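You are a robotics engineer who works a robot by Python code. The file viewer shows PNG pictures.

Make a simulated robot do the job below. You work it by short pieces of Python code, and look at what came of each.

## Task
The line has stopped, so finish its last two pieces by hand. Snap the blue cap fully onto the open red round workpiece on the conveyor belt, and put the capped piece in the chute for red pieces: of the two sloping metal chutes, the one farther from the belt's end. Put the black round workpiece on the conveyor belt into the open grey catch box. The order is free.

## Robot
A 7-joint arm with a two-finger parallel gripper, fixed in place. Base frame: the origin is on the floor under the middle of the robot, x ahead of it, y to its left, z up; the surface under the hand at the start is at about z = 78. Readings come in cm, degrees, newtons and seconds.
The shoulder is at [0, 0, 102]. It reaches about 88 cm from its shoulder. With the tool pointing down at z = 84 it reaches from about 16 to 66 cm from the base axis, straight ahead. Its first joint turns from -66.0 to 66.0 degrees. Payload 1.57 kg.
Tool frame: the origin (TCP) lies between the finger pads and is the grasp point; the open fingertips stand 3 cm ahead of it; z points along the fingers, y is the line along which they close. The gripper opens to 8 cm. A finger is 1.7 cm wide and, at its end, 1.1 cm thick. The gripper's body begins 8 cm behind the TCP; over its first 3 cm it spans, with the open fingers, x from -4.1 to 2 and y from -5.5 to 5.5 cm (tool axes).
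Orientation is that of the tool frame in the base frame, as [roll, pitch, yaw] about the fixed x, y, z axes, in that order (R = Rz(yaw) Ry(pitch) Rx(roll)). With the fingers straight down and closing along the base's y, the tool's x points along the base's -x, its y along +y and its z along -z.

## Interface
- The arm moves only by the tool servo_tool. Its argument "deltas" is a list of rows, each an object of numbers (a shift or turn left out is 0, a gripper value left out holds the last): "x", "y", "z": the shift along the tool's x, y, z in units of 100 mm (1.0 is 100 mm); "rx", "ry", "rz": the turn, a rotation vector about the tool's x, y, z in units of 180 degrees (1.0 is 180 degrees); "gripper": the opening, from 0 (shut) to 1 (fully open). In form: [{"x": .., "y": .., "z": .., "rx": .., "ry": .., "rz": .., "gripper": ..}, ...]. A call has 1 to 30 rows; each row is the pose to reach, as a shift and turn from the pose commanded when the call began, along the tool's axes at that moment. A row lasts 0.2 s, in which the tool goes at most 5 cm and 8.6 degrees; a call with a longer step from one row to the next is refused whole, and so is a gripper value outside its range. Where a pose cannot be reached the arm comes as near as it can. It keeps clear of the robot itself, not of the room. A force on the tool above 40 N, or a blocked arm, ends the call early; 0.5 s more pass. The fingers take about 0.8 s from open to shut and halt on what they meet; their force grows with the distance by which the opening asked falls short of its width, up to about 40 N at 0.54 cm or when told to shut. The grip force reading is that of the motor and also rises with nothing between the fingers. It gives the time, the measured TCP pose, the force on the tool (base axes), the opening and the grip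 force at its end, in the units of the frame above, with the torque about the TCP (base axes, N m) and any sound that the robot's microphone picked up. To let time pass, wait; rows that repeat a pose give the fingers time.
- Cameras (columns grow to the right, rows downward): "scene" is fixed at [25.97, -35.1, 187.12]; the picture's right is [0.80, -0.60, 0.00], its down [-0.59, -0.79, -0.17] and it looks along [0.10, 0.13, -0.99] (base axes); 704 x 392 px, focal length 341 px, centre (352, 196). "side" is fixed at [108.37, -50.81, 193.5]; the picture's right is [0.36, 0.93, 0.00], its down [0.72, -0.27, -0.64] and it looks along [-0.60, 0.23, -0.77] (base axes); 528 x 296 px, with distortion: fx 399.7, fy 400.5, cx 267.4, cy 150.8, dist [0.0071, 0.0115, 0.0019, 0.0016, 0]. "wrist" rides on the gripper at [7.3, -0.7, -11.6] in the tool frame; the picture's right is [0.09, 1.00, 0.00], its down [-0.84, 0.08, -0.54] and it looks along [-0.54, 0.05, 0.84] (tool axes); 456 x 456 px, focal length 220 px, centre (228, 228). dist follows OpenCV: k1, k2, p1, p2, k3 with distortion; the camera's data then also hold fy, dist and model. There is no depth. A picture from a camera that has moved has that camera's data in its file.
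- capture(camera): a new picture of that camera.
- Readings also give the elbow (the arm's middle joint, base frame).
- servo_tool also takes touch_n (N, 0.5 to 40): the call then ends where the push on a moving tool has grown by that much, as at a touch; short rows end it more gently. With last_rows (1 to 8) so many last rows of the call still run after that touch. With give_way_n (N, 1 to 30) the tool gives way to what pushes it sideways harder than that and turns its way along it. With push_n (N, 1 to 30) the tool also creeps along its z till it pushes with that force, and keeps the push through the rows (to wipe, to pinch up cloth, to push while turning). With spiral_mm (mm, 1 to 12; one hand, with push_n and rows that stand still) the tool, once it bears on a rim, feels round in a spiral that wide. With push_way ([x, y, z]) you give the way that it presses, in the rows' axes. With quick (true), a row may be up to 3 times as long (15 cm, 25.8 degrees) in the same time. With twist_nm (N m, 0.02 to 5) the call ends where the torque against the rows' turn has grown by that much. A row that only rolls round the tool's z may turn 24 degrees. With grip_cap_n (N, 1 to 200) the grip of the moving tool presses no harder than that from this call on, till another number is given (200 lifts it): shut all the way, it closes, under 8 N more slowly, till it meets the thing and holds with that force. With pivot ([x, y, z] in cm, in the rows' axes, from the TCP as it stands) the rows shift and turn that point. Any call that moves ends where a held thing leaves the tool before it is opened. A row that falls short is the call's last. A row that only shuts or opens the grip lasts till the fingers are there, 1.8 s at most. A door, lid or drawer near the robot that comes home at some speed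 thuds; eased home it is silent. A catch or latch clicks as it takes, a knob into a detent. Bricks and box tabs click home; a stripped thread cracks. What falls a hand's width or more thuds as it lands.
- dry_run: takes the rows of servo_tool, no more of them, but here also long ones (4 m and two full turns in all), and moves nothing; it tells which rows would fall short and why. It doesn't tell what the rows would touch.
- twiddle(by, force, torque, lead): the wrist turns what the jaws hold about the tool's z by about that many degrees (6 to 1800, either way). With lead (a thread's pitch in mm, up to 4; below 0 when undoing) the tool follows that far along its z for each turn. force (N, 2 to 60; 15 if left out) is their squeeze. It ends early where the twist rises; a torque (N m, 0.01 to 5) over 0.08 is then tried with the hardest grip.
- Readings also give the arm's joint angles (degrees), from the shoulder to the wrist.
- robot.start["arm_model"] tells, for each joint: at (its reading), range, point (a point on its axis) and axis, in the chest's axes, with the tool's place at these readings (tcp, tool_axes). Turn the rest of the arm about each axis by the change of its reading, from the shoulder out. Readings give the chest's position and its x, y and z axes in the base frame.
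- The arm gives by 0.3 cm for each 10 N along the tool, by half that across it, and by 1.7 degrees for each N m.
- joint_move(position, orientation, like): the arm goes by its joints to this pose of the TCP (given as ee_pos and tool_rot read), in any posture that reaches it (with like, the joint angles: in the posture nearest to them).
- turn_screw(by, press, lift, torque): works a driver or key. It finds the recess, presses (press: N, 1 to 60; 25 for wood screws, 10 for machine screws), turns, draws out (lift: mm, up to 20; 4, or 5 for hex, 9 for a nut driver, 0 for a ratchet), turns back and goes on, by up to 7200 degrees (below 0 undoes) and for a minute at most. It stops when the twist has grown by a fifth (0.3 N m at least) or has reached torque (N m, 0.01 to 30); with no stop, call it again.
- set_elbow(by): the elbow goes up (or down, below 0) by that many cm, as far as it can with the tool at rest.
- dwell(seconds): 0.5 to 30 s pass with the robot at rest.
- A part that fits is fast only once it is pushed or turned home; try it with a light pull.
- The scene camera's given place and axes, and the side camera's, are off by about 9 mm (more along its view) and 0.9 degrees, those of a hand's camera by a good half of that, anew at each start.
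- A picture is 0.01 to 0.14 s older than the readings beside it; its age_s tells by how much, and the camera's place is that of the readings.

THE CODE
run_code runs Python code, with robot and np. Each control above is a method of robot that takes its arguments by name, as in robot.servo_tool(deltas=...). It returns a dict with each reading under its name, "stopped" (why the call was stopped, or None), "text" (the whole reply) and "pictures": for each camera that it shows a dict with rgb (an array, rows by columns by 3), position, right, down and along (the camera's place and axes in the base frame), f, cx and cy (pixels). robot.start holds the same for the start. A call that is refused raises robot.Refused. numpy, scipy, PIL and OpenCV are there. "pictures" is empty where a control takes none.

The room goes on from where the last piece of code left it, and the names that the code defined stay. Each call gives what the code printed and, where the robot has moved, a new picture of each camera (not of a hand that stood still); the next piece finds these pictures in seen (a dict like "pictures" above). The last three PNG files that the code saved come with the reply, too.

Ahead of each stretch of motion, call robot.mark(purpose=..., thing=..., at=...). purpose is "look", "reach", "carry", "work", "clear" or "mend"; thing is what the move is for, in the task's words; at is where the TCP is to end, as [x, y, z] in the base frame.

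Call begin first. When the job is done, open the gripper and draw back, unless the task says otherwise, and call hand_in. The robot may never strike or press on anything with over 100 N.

Request:
begin()

```text
The code runs in /workdir/runs/start0.
time_s: 0.0
ee_pos: [29.94, -36.55, 114.92]
tool_rot: [180.0, 0.0, -179.9]
ft_force: [-0.2, -0.5, -0.1]
moment: [-0.01, 0.02, 0.02]
gripper_width: 8.02
finger_force: 0.0
joint angles: [50.7, 27.7, -6.2, 69.3, 0.0, 89.2, -50.7]
elbow: [11.27, -14.14, 134.64]
chest position: [-0.05, -0.08, 102.06]
chest axes: [[1.0, 0.0002, 0.0], [-0.0002, 1.0, 0.0], [0.0, 0.0, 1.0]]
at 0 s; pictures: scene, wrist, side
```

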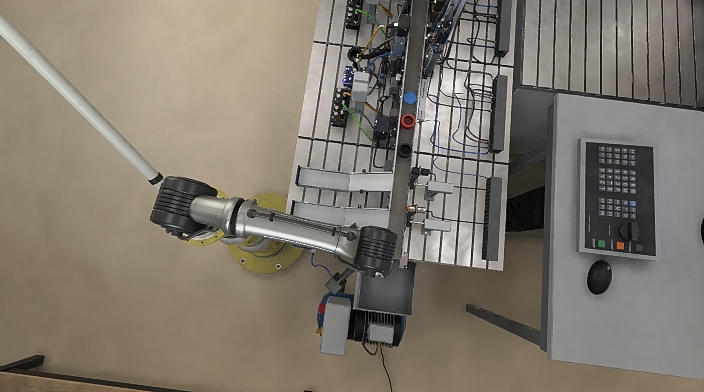

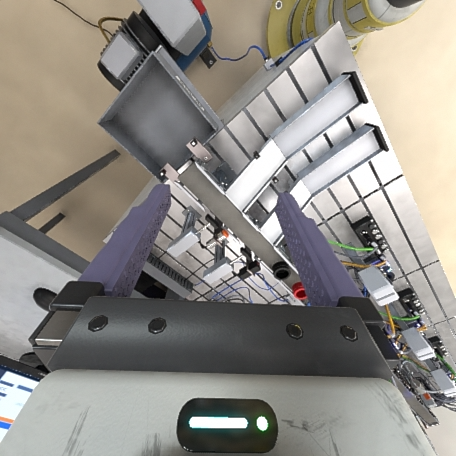

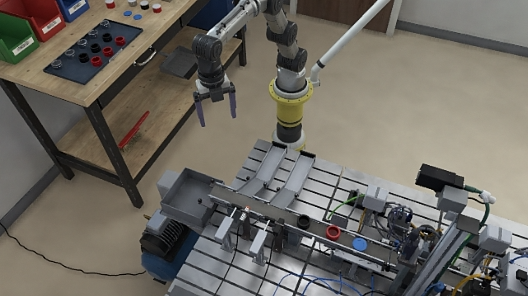

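```python
from PIL import Image
import cv2
P=robot.start['pictures']
for k,v in P.items():
    print(k,{a:(b if a!='rgb' else b.shape) for a,b in v.items()})
print(robot.start['arm_model'])
def crop(pic,box,s,name):
    im=Image.fromarray(pic['rgb']).crop(box); im=im.resize((im.width*s,im.height*s),Image.BICUBIC); im.save(name)
crop(P['scene'],(280,70,480,330),5,'a.png')
crop(P['side'],(140,130,420,296),5,'b.png')
crop(P['wrist'],(80,20,400,320),4,'c.png')
```

```text
scene {'position': array([ 25.97, -35.1 , 187.12]), 'right': array([ 0.7988, -0.6016,  0.    ]), 'down': array([-0.593 , -0.7873, -0.1687]), 'along': array([ 0.1015,  0.1347, -0.9857]), 'f': 341.3, 'cx': 352.0, 'cy': 196.0, 'age_s': 0.03, 'rgb': (392, 704, 3)}
wrist {'position': array([ 22.49, -36.89, 126.47]), 'right': array([-9.200e-02,  9.957e-01, -2.000e-04]), 'down': array([0.837 , 0.0775, 0.5417]), 'along': array([ 0.5393,  0.0497, -0.8406]), 'f': 219.7, 'cx': 228.0, 'cy': 228.0, 'age_s': 0.047, 'rgb': (456, 456, 3)}
side {'position': array([108.37, -50.81, 193.5 ]), 'right': array([0.3558, 0.9346, 0.    ]), 'down': array([ 0.717 , -0.2729, -0.6415]), 'along': array([-0.5995,  0.2282, -0.7672]), 'f': 399.7, 'cx': 267.4, 'cy': 150.8, 'fy': 400.5, 'dist': array([0.0071, 0.0115, 0.0019, 0.0016, 0.    ]), 'model': 'radial', 'age_s': 0.046, 'rgb': (296, 528, 3)}
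{'at': [50.65, 27.7, -6.21, 69.32, 0.0, 89.18, -50.66], 'range': [[-64.0, 64.0], [-84.0, 118.0], [-26.0, 95.0], [2.0, 147.0], [-164.0, 164.0], [-115.0, 115.0], [-172.0, 172.0]], 'point': [[0.0, 0.0, -11.8], [0.0, 0.0, 0.0], [5.45, -6.64, 16.36], [11.43, -13.94, 32.51], [17.35, -21.16, 35.24], [29.87, -36.43, 34.96], [29.87, -36.43, 28.36]], 'axis': [[0.0, 0.0, -1.0], [0.7733, 0.634, 0.0], [0.7733, 0.634, 0.0], [0.7733, 0.634, 0.0], [0.6339, -0.7732, -0.0143], [0.7733, 0.634, 0.0], [0.0, 0.0, -1.0]], 'slides': [False, False, False, False, False, False, False], 'tcp': [29.87, -36.43, 12.86], 'tool_axes': [[-1.0, -0.0001, 0.0], [-0.0001, 1.0, 0.0], [0.0, 0.0, -1.0]]}
at 0 s; pictures: a.png, b.png, c.png
```

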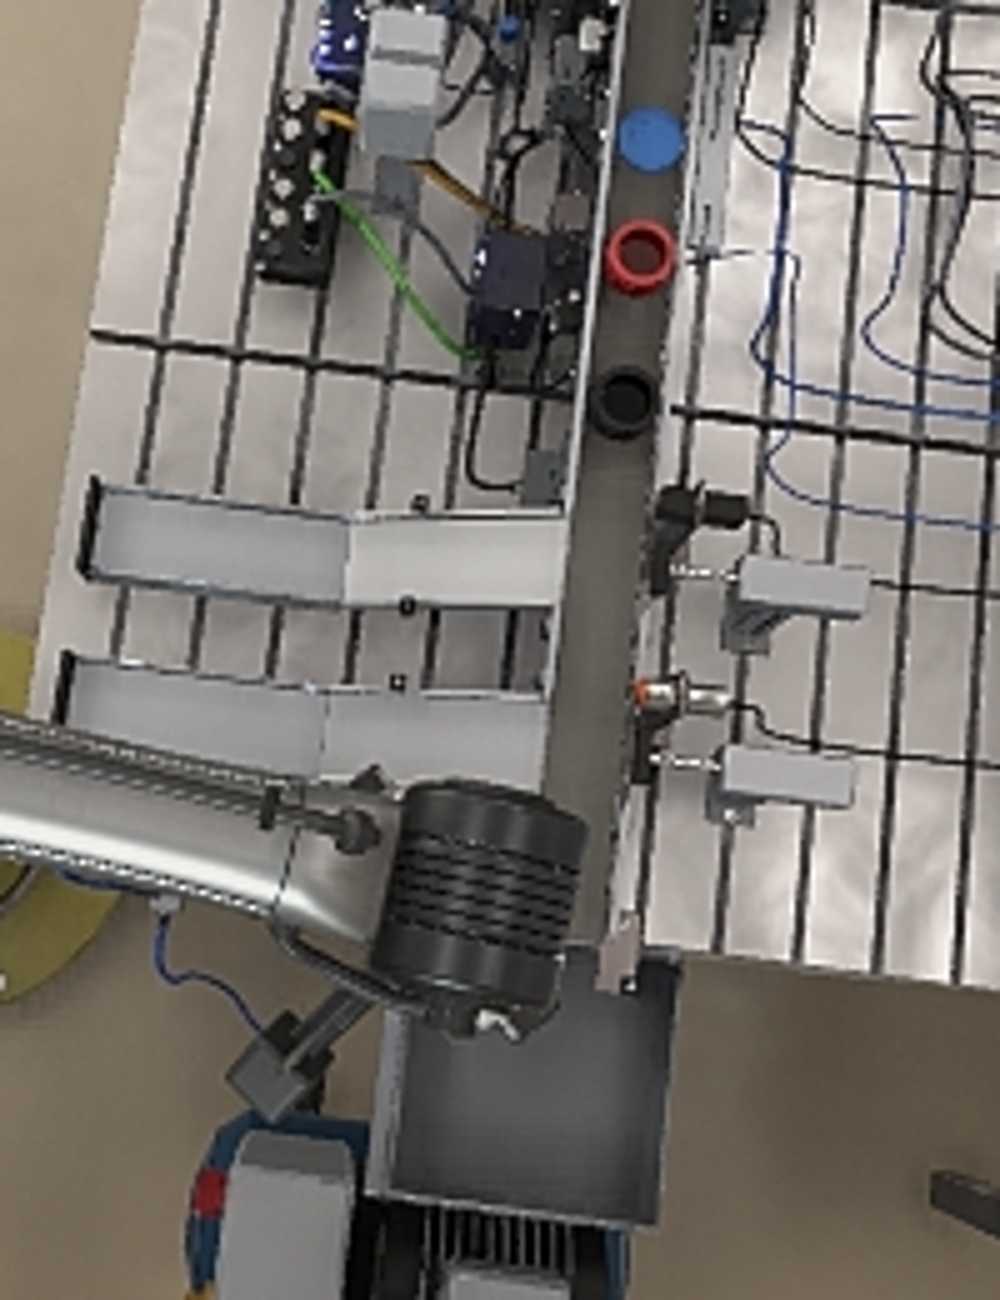

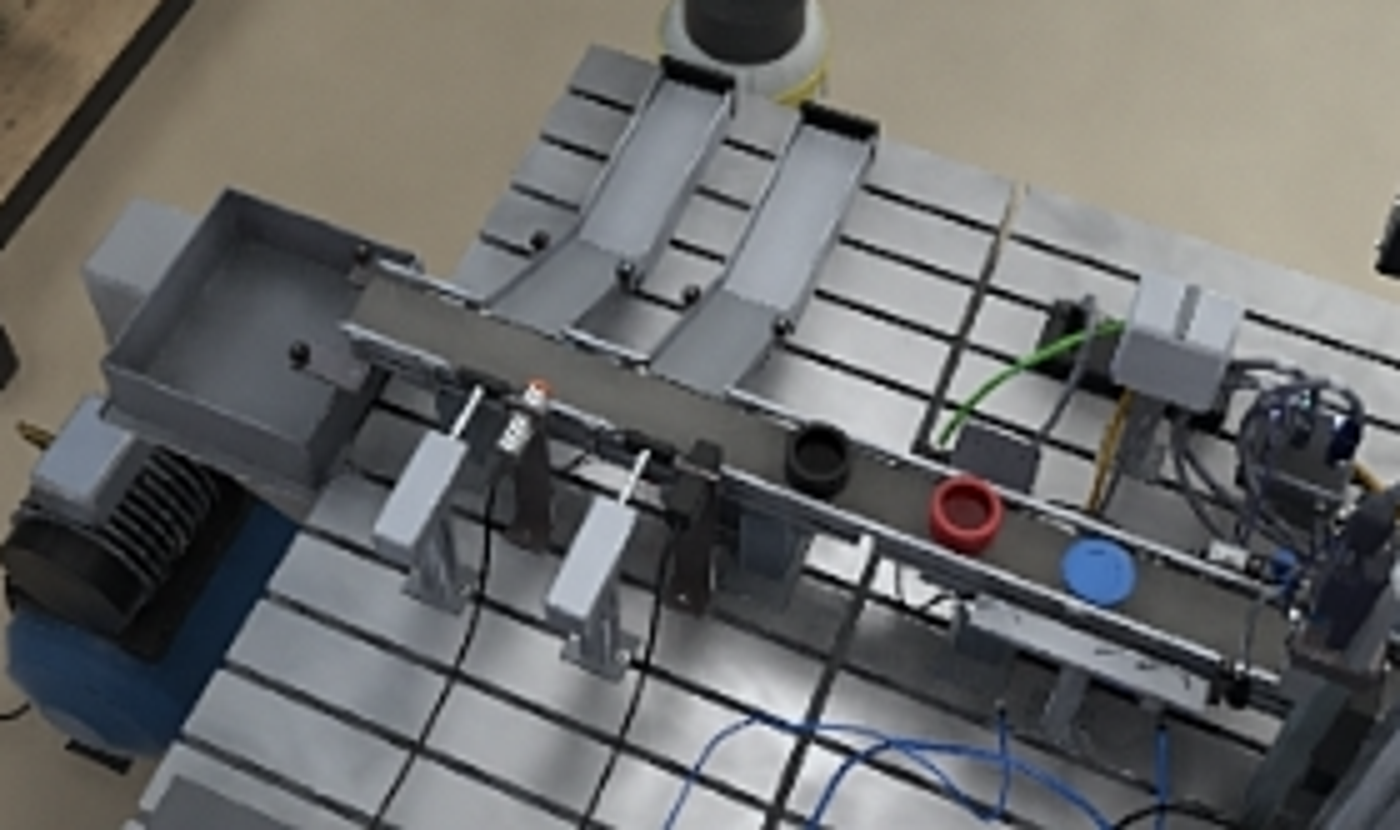

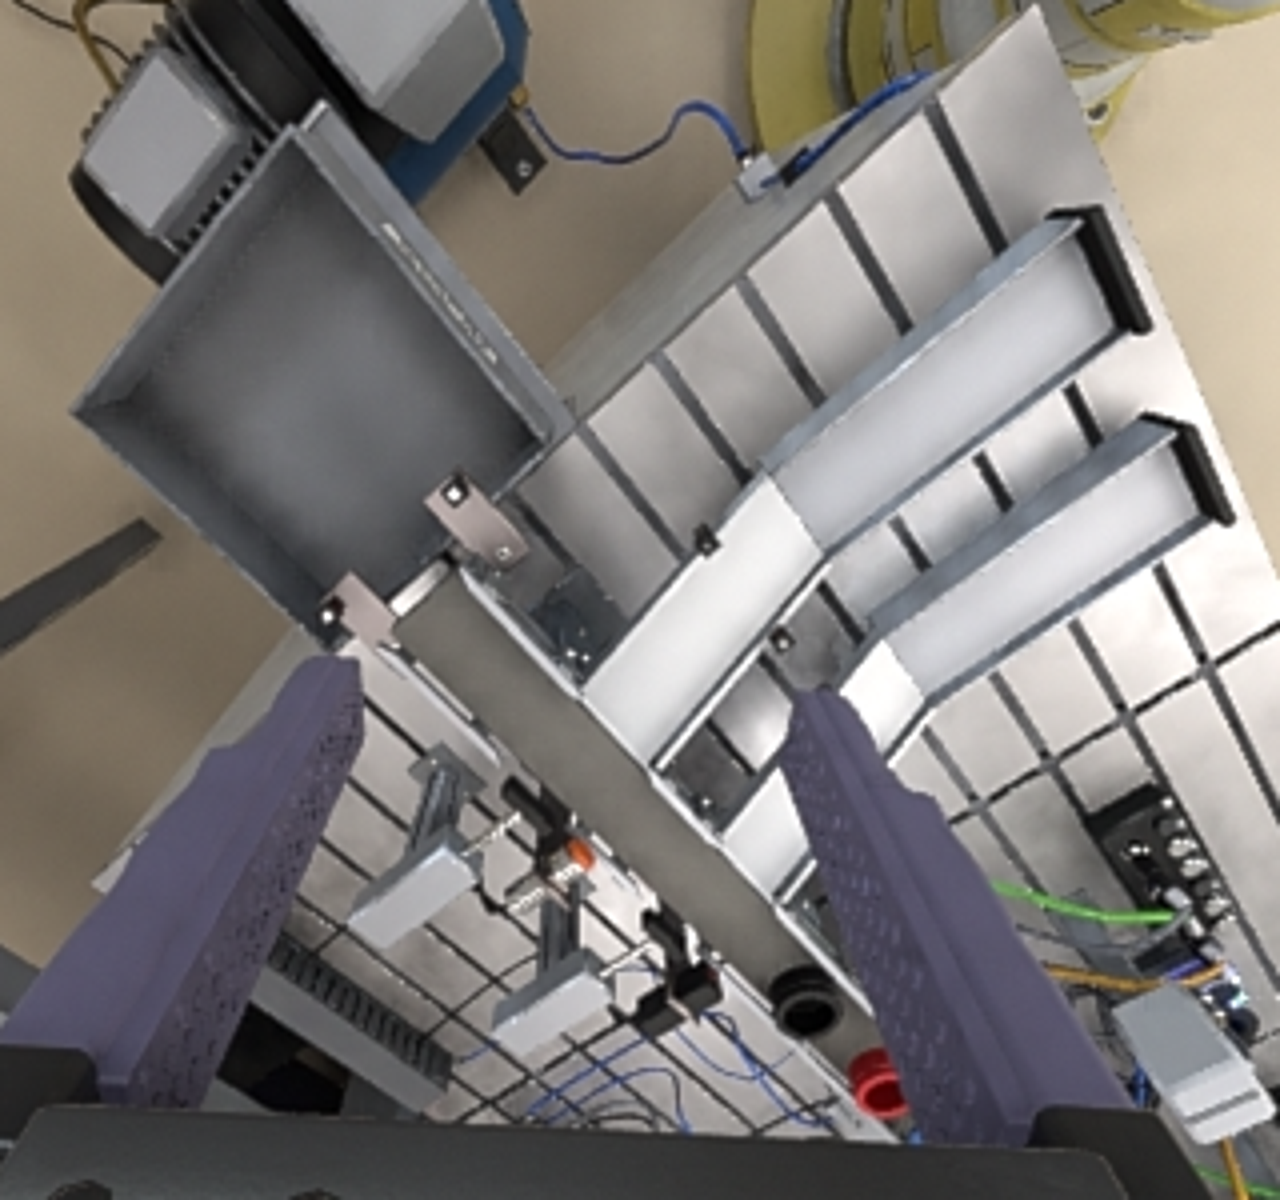

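```python
def ray(pic,u,v):
    x=(u-pic['cx'])/pic['f']; y=(v-pic['cy'])/pic.get('fy',pic['f'])
    if 'dist' in pic:
        K=np.eye(3); p=cv2.undistortPoints(np.array([[[x,y]]],float),K,np.array(pic['dist'],float)); x,y=p[0,0]
    d=np.array(pic['along'])+x*np.array(pic['right'])+y*np.array(pic['down'])
    return np.array(pic['position'],float),d/np.linalg.norm(d)
def proj(pic,p):
    d=np.array(p,float)-pic['position']; z=d@pic['along']; x=d@pic['right']/z; y=d@pic['down']/z
    if 'dist' in pic:
        k1,k2,p1,p2,k3=pic['dist']; r2=x*x+y*y; k=1+k1*r2+k2*r2*r2+k3*r2**3
        x,y=x*k+2*p1*x*y+p2*(r2+2*x*x), y*k+p1*(r2+2*y*y)+2*p2*x*y
    return np.array([pic['cx']+pic['f']*x,pic['cy']+pic.get('fy',pic['f'])*y]).T
def tri(*obs):
    A=np.zeros((3,3));b=np.zeros(3);rs=[]
    for pic,u,v in obs:
        o,d=ray(pic,u,v);M=np.eye(3)-np.outer(d,d);A+=M;b+=M@o;rs.append((o,M))
    p=np.linalg.solve(A,b)
    return p.round(2),[round(float(np.linalg.norm(M@(p-o))),2) for o,M in rs]
def onz(pic,u,v,z):
    o,d=ray(pic,u,v);return (o+d*(z-o[2])/d[2]).round(2)
S=lambda x,y:(P['scene'],280+x/5,70+y/5)
D=lambda x,y:(P['side'],140+x/5,130+y/5)
W=lambda x,y:(P['wrist'],80+x/4,20+y/4)
pts={
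'cap':(S(651,139),D(1098,569)),
'red':(S(641,254),D(967,503),W(879,1093)),
'black':(S(626,400),D(818,448),W(808,1008)),
'box_far_out':(S(657,1224),D(105,362),W(75,411)),
'box_near_out':(S(385,1196),D(228,190),W(292,126)),
'box_near_in':(D(418,260),W(548,440)),
'box_far_in':(S(681,955),D(305,445)),
'ch_top1':(S(566,514),D(728,398),W(780,905)),
'ch_top2':(S(555,604),D(648,368),W(722,843)),
'ch_knee1':(S(352,520),D(785,320),W(925,700)),
'ch_knee2':(S(343,600),D(722,287),W(885,640)),
'ch_end1':(S(96,478),D(878,125),W(1232,520)),
'ch_end2':(S(83,575),D(803,103),W(1190,422)),
'orange':(S(643,692),D(540,386),W(582,855)),
'knob':(S(627,983),D(299,351),W(331,613)),
'knob2':(S(398,682),D(627,269),W(781,638)),
}
for k,o in pts.items(): print(k,*tri(*o), tri(*o[:2])[0])
crop(P['scene'],(385,80,435,170),14,'a.png')
crop(P['side'],(285,200,385,270),14,'b.png')
crop(P['side'],(330,140,528,296),6,'c.png')
```

```text
cap [68.49 -7.98 89.7 ] [0.23, 0.23] [68.49 -7.98 89.7 ]
red [ 62.95 -14.2   90.53] [0.38, 1.09, 1.46] [ 62.82 -13.65  91.23]
black [ 56.51 -20.5   90.47] [0.22, 0.9, 1.05] [ 56.52 -20.13  91.2 ]
box_far_out [ 29.84 -58.85  83.44] [0.67, 0.92, 0.43] [ 29.54 -58.79  82.61]
box_near_out [ 18.49 -48.28  82.85] [0.94, 1.06, 0.83] [ 17.68 -48.03  81.5 ]
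box_near_in [ 29.48 -37.48  83.07] [0.81, 0.81] [ 29.48 -37.48  83.07]
box_far_in [ 40.31 -47.87  82.55] [0.43, 0.43] [ 40.31 -47.87  82.55]
ch_top1 [ 50.27 -23.45  88.8 ] [0.25, 0.66, 0.7] [ 50.13 -23.08  88.65]
ch_top2 [ 46.49 -27.28  88.84] [0.34, 0.71, 0.71] [ 46.3  -26.88  88.5 ]
ch_knee1 [ 41.25 -14.92  79.97] [0.61, 0.47, 1.04] [ 40.94 -14.38  79.79]
ch_knee2 [ 37.66 -18.5   80.75] [0.45, 0.83, 1.04] [ 37.33 -17.95  80.49]
ch_end1 [29.61 -2.92 81.51] [0.37, 1.01, 1.32] [29.35 -2.53 82.12]
ch_end2 [25.45 -7.17 81.27] [0.47, 1.08, 1.16] [25.1  -6.75 81.52]
orange [ 46.65 -34.4   91.04] [0.13, 0.85, 0.76] [ 46.65 -34.02  91.04]
knob [ 36.52 -46.88  87.66] [0.45, 0.72, 0.56] [ 36.26 -46.66  86.87]
knob2 [ 36.72 -25.18  85.03] [0.34, 0.93, 1.07] [ 36.5  -24.62  84.89]
at 0 s; pictures: a.png, b.png, c.png
```

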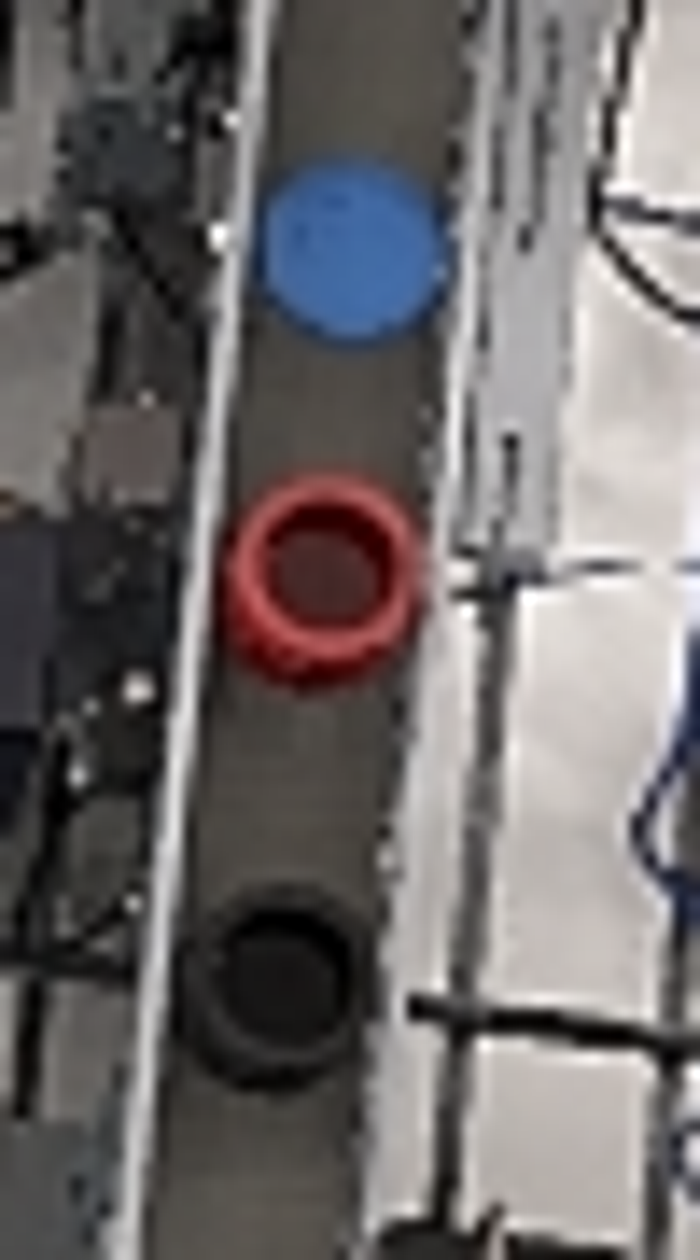

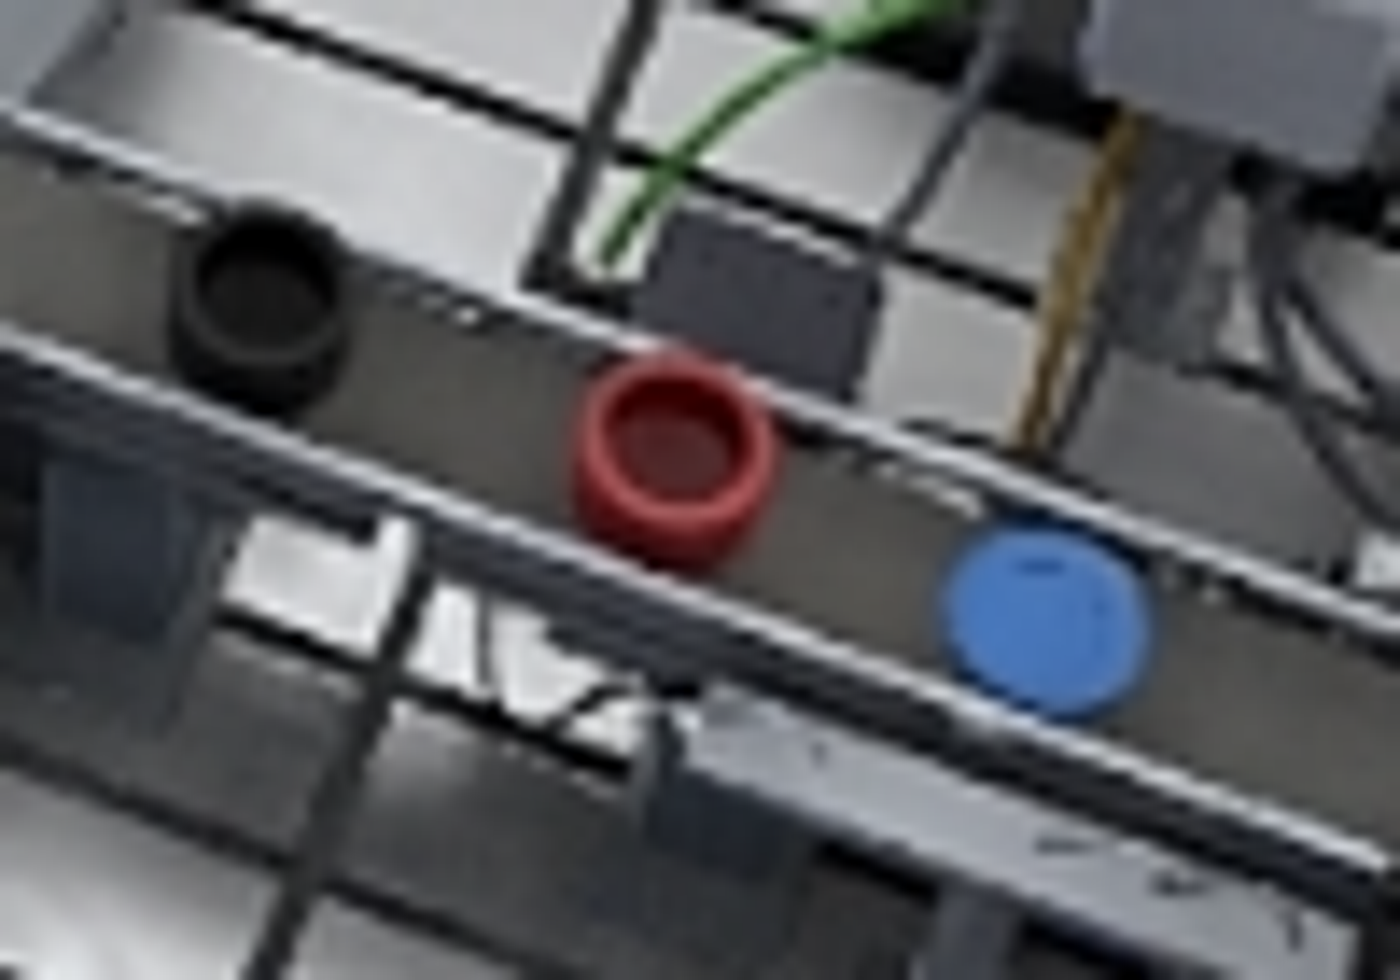

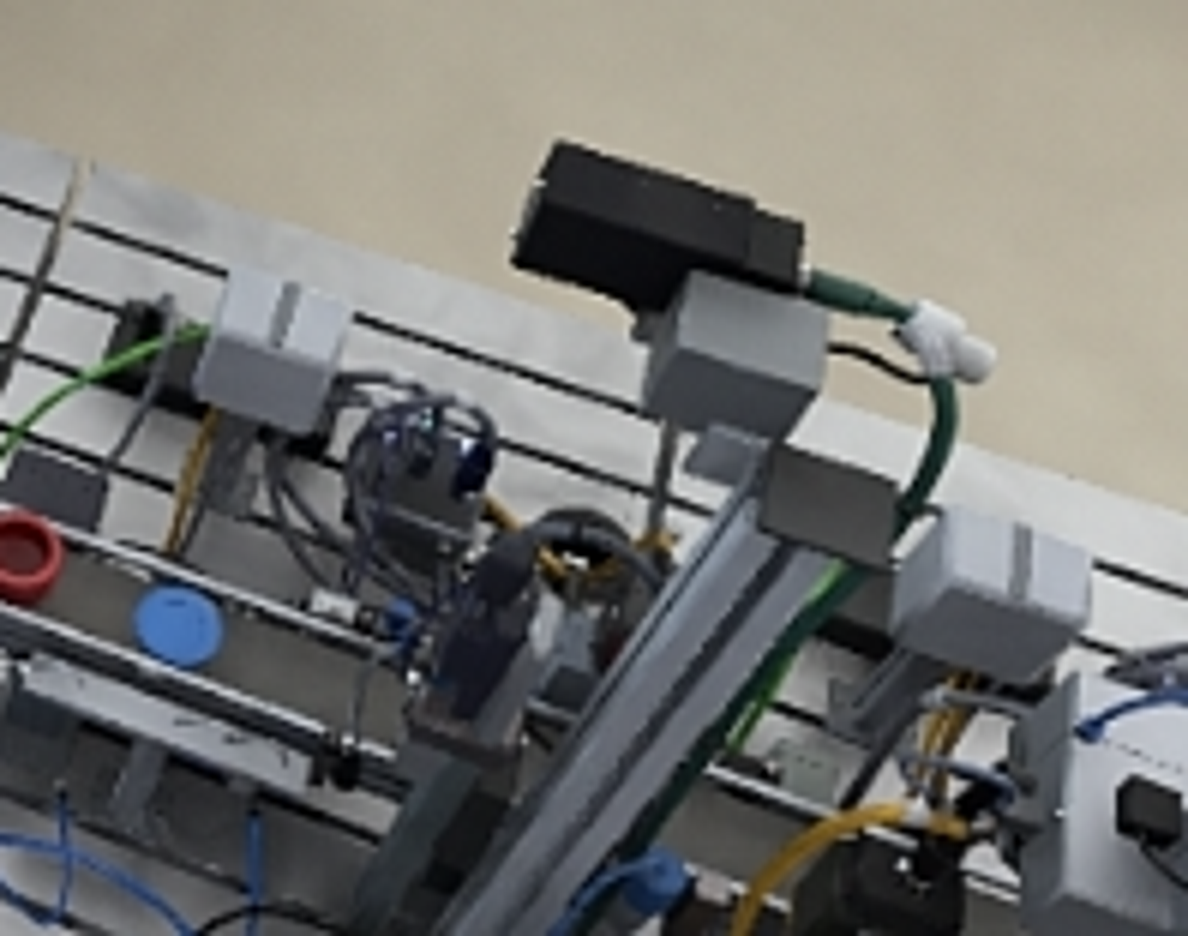

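```python
from scipy.spatial.transform import Rotation as Rot, Slerp
def Rm(rpy): return Rot.from_euler('xyz',rpy,degrees=True).as_matrix()
R0=Rm([180,0,180])
def Rz(a): return Rot.from_euler('z',a,degrees=True).as_matrix()
cmd={'p':np.array(robot.start['ee_pos'],float),'R':Rm(robot.start['tool_rot']),'g':1.0}
def row(p,R,g=None):
    d=cmd['R'].T@(np.array(p,float)-cmd['p'])/10; r=Rot.from_matrix(cmd['R'].T@R).as_rotvec()/np.pi
    o=dict(x=d[0],y=d[1],z=d[2],rx=r[0],ry=r[1],rz=r[2])
    if g is not None:o['gripper']=g
    return {k:float(v) for k,v in o.items()}
Rb=Rz(-45)@R0
for p in [(56.5,-20.3,92.5),(62.9,-13.9,95),(68.5,-8,91.5),(68.5,-8,95),(68.5,-8,98),(68.5,-8,103),(69.5,-8,91.5),(70.5,-8,91.5),(29,-48,84),(34,-11,85)]:
    r=robot.dry_run(deltas=[row(p,Rb)]); print(p,r['text'])
crop(P['scene'],(320,0,500,140),7,'a.png')
```

```text
(56.5, -20.3, 92.5) every row is in reach
(62.9, -13.9, 95) every row is in reach
(68.5, -8, 91.5) would fall short: row 1 (row 1: the arm is stretched; short by 6.2 cm and 5.0 degrees; no clear posture reaches the last pose from here; it does with the tool turned by [0.0, -30.0, 0.0] degrees about the base axes)
(68.5, -8, 95) would fall short: row 1 (row 1: the arm is stretched; short by 7.5 cm and 6.0 degrees; no clear posture reaches the last pose from here; it does with the tool turned by [0.0, -30.0, 0.0] degrees about the base axes)
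(68.5, -8, 98) would fall short: row 1 (row 1: the arm is stretched; short by 8.8 cm and 8.0 degrees; no clear posture reaches the last pose from here; it does with the tool turned by [0.0, -30.0, 0.0] degrees about the base axes)
(68.5, -8, 103) would fall short: row 1 (row 1: the arm is stretched; short by 11.5 cm and 11.0 degrees; no clear posture reaches the last pose from here; it does with the tool turned by [0.0, -30.0, 0.0] degrees about the base axes)
(69.5, -8, 91.5) would fall short: row 1 (row 1: the arm is stretched; short by 8.0 cm and 6.0 degrees; no clear posture reaches the last pose from here; it does with the tool turned by [0.0, -30.0, 0.0] degrees about the base axes)
(70.5, -8, 91.5) would fall short: row 1 (row 1: the arm is stretched; short by 9.7 cm and 8.0 degrees; no clear posture reaches the last pose from here; it does with the tool turned by [0.0, -30.0, 0.0] degrees about the base axes)
(29, -48, 84) every row is in reach
(34, -11, 85) every row is in reach
at 0 s; pictures: scene, wrist, side, a.png
```

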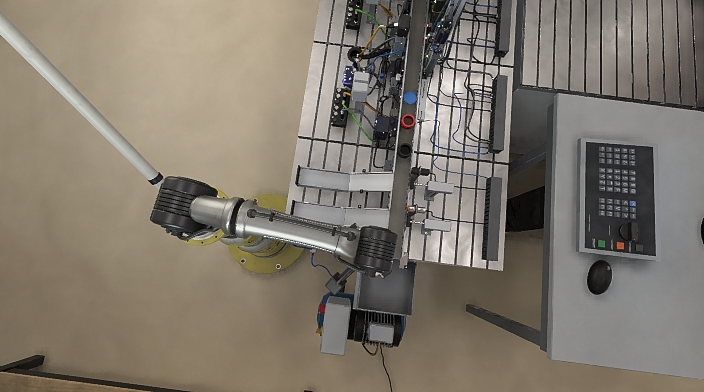

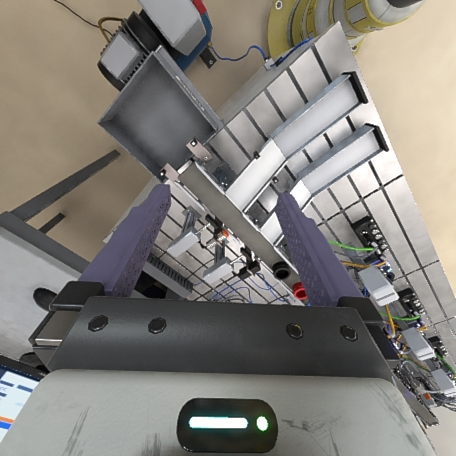

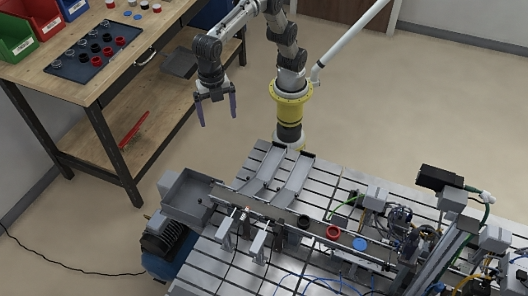

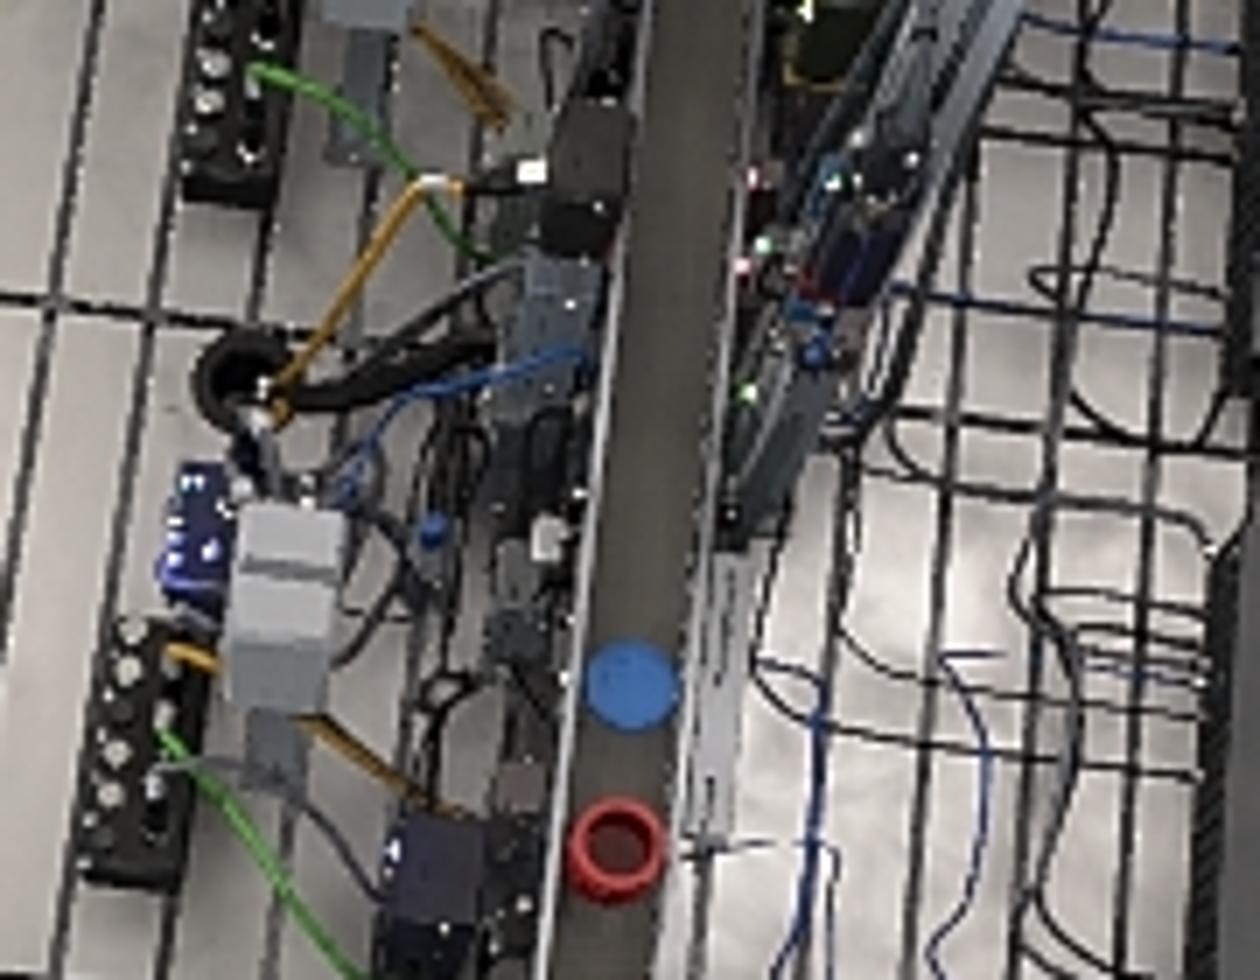

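```python
from scipy.interpolate import BSpline
log=[]
def show(r):
    print({k:r.get(k) for k in ('time_s','ee_pos','tool_rot','ft_force','moment','gripper_width','finger_force','stopped')})
def plan(ctrl,R1=None,g1=None,v=18,w=32,nmin=2,rspan=(0,1),gspan=(0,1)):
    """smooth path through control polygon (quadratic B-spline); v cm/s peak"""
    pts=np.array([cmd['p']]+[np.array(c,float) for c in ctrl]); n=len(pts); k=min(2,n-1)
    t=np.r_[[0]*k,np.linspace(0,1,n-k+1),[1]*k]; u=np.linspace(0,1,500); C=BSpline(t,pts,k)(u)
    L=np.r_[0,np.cumsum(np.linalg.norm(np.diff(C,axis=0),axis=1))]
    R1=cmd['R'] if R1 is None else R1; g0=cmd['g']
    ang=np.degrees(Rot.from_matrix(cmd['R'].T@R1).magnitude())/(rspan[1]-rspan[0])
    a=0.3; N=int(max(nmin,np.ceil(max(L[-1]/v,ang/w)/(1-a)/0.2)))
    tt=np.linspace(0,1,1001); vel=np.minimum(1,np.minimum(tt,1-tt)/a); vel=0.5-0.5*np.cos(np.pi*vel); ss=np.cumsum(vel); ss/=ss[-1]
    sl=Slerp([0,1],Rot.from_matrix([cmd['R'],R1])); out=[]
    for i in range(1,N+1):
        s=np.interp(i/N,tt,ss); p=np.array([np.interp(s*L[-1],L,C[:,j]) for j in range(3)])
        sr=np.clip((s-rspan[0])/(rspan[1]-rspan[0]),0,1); sg=np.clip((s-gspan[0])/(gspan[1]-gspan[0]),0,1)
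        out.append((p,sl(sr).as_matrix(),None if g1 is None else g0+(g1-g0)*sg))
    return out
def run(seq,**kw):
    r=robot.servo_tool(deltas=[row(*s) for s in seq],**kw)
    for s in seq:
        if s[2] is not None: cmd['g']=s[2]
    if r['stopped'] or 'push_n' in kw or 'give_way_n' in kw:
        cmd['p']=np.array(r['ee_pos'],float); cmd['R']=seq[-1][1] if np.allclose(seq[-1][1],cmd['R']) and 'give_way_n' not in kw else Rm(r['tool_rot'])
    else: cmd['p']=np.array(seq[-1][0],float); cmd['R']=seq[-1][1]
    log.append(r); print(r['text']); print('cmd',cmd['p'].round(2)); return r
def dry(seq): print(len(seq),robot.dry_run(deltas=[row(*s) for s in seq])['text'])
tgt=[56.5,-20.3,99.5]
seq=plan([[53,-22.5,111],tgt],Rb,0.82)
dry(seq)
robot.mark(purpose='reach',thing='black round workpiece',at=tgt)
r=run(seq)
```

```text
15 every row is in reach
time_s: 3.3
ee_pos: [56.44, -20.08, 99.44]
tool_rot: [-179.8, -0.1, 135.0]
ft_force: [0.1, 0.8, 0.7]
moment: [-0.03, -0.03, 0.0]
gripper_width: 6.48
finger_force: 0.0
joint angles: [19.7, 53.3, -2.8, 47.3, 0.0, 82.5, 25.5]
elbow: [29.25, -10.22, 122.58]
joints allow a turn about the tool's z of: [140.0, -190.0]
chest position: [-0.05, -0.08, 102.06]
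chest axes: [[1.0, 0.0, 0.0], [0.0, 1.0, 0.0], [0.0, 0.0, 1.0]]
cmd [ 56.5 -20.3  99.5]
at 3 s; pictures: scene, wrist, side
```

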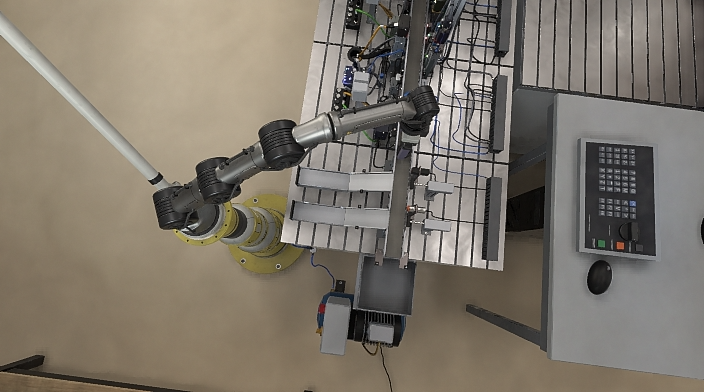

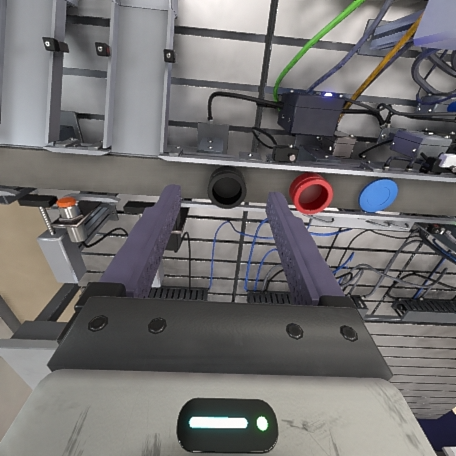

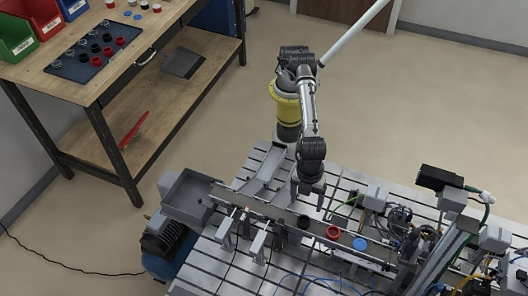

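```python
def avg(cam,n=6):
    ps=[robot.capture(camera=cam)['pictures'][cam] for _ in range(n)]
    o=dict(ps[-1]); o['rgb']=np.mean([p['rgb'].astype(float) for p in ps],0).round().astype(np.uint8); return o
P1={c:avg(c) for c in ('wrist','scene','side')}; r1=r
w=P1['wrist']; print({a:b for a,b in w.items() if a!='rgb'})
crop(w,(150,150,300,230),9,'a.png')
crop(w,(275,150,425,230),9,'b.png')
crop(P1['side'],(275,165,375,260),11,'c.png')
R=Rm(r['tool_rot']);p=np.array(r['ee_pos'])
for s in (-1,1):
    for x in (-.85,0,.85):
        q=p+R@[x,s*3.24,3]
        print(s,x,(proj(w,q)-[150,150])*9,(proj(P1['side'],q)-[275,165])*11)
```

```text
{'position': array([ 50.74, -15.41, 111.12]), 'right': array([ 0.6402,  0.7682, -0.0044]), 'down': array([ 0.6486, -0.5376,  0.5389]), 'along': array([ 0.4116, -0.3478, -0.8425]), 'f': 219.7, 'cx': 228.0, 'cy': 228.0, 'age_s': 0.048}
-1 -0.85 [323.18268784 554.06998094] [186.6281028  476.71344722]
-1 0 [321.86804055 462.85154539] [198.92454127 450.75968368]
-1 0.85 [320.47685043 366.32208967] [211.11408184 425.03429823]
1 -0.85 [1083.04093503  614.69886087] [424.85050702 567.90286238]
1 0 [1102.84015481  526.88546074] [436.27327441 541.14133957]
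1 0.85 [1123.76975908  434.05858497] [447.59545472 514.6189885 ]
at 3 s; pictures: a.png, b.png, c.png
```

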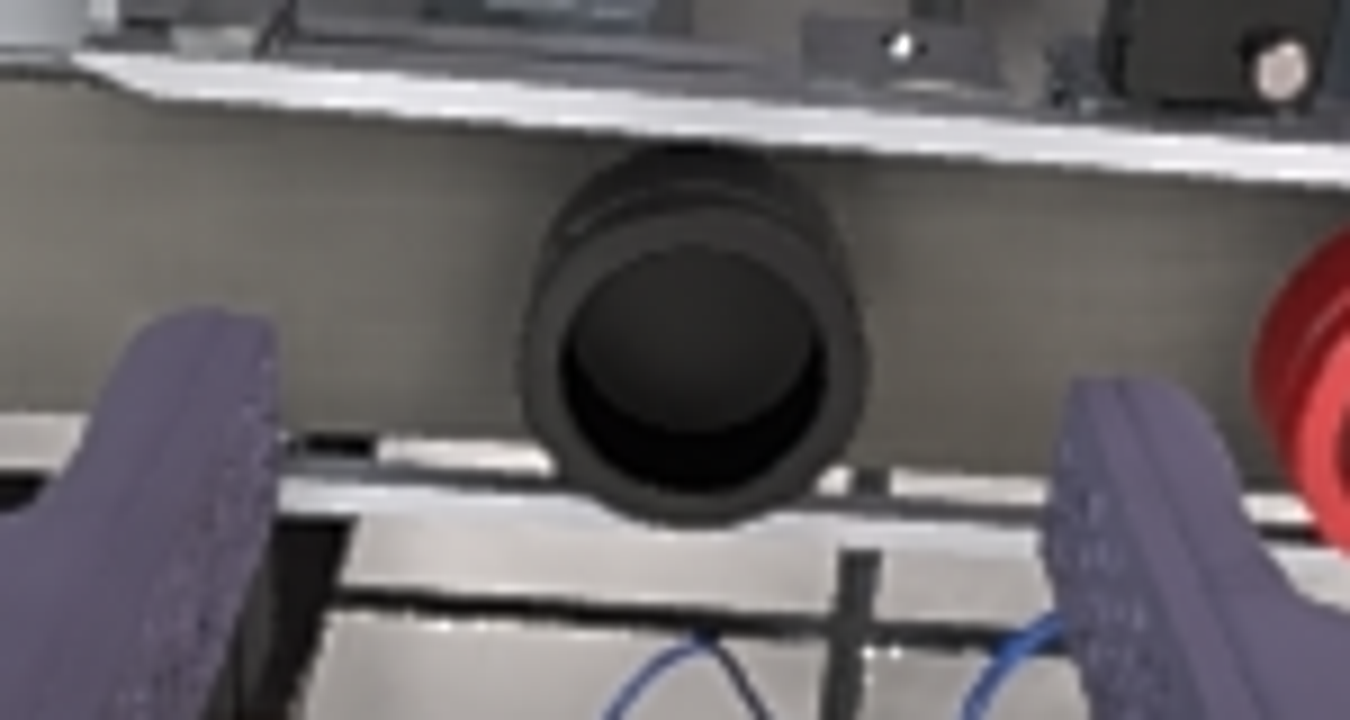

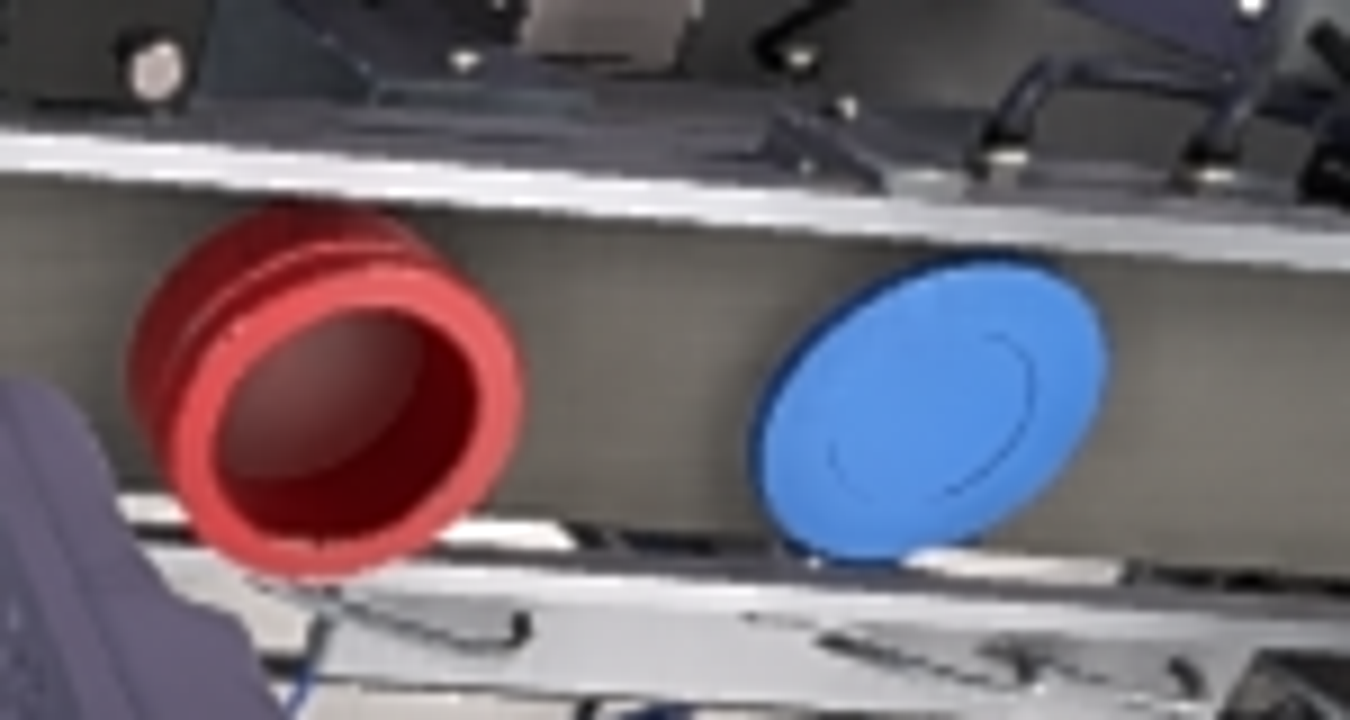

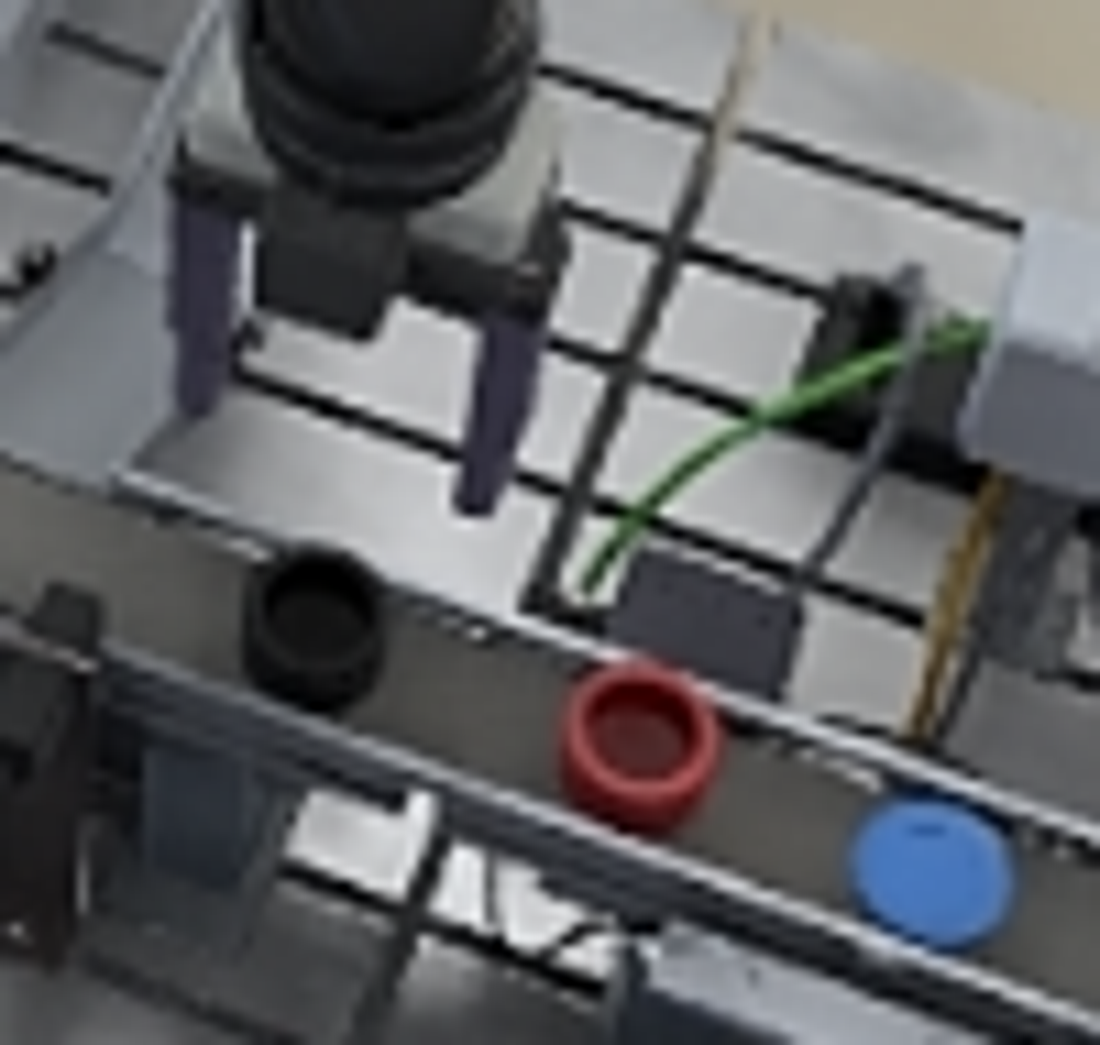

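```python
from scipy.ndimage import map_coordinates, gaussian_filter1d
from scipy.optimize import least_squares
def edges(pic,ch,c,rad,sign,span=0.3,angs=None,Rn=np.eye(3)):
    angs=np.arange(0,360,5) if angs is None else angs; out=[]
    for a in np.radians(angs):
        rr=np.linspace(rad-span,rad+span,61); q=np.array(c)+rr[:,None]*(Rn@np.array([np.cos(a),np.sin(a),0]))
        uv=proj(pic,q); val=map_coordinates(ch,[uv[:,1]-.5,uv[:,0]-.5],order=1,mode='nearest')
        g=gaussian_filter1d(val,4,order=1)*sign; i=np.argmax(g)
        if 3<i<57: out.append(uv[i])
    return np.array(out)
def fitc(pic,uv,z):
    q=[]
    for u,v in uv:
        o,d=ray(pic,u,v); q.append(o+d*(z-o[2])/d[2])
    q=np.array(q)[:,:2]
    s=least_squares(lambda x:np.linalg.norm(q-x[:2],axis=1)-x[2],[*q.mean(0),2],loss='cauchy',f_scale=0.02)
    return np.r_[s.x[:2],z],s.x[2],np.median(abs(s.fun))
def circ(pic,ch,uv0,z,rad,sign,span=0.3,angs=None):
    c=onz(pic,*uv0,z)
    for sp in (span,span*.7,span*.6):
        e=edges(pic,ch,c,rad,sign,sp,angs); c,rad,res=fitc(pic,e,z)
    return c,rad,res,e
im=w['rgb'].astype(float)
E1={}
for n,ch,uv,z,rad,sg in [('black_in',im.mean(2),(150+694/9,150+370/9),90.7,1.55,1),('red_in',im[...,1]+im[...,0],(275+347/9,150+425/9),90.7,1.5,1),('red_out',im[...,0]*2-im[...,1]*1.5,(275+347/9,150+425/9),90.7,2,-1),('cap',im[...,2]*2-im[...,0]*1.5,(275+932/9,150+415/9),89,2,-1)]:
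    c,rr,res,e=circ(w,ch,uv,z,rad,sg); E1[n]=e; print(n,c.round(2),round(rr,3),round(res,3),proj(w,c).round(2))
crop(w,(0,0,240,240),6,'a.png')
crop(P['wrist'],(190,130,320,310),8,'b.png')
crop(P['wrist'],(130,170,330,310),7,'c.png')
```

```text
black_in [ 57.34 -21.15  90.7 ] 1.481 0.014 [227.09 191.52]
red_in [ 63.43 -14.87  90.7 ] 1.452 0.015 [313.24 197.7 ]
red_out [ 63.46 -14.88  90.7 ] 1.936 0.021 [313.28 198.03]
cap [68.87 -9.29 89.  ] 1.957 0.015 [378.39 196.39]
at 3 s; pictures: a.png, b.png, c.png
```

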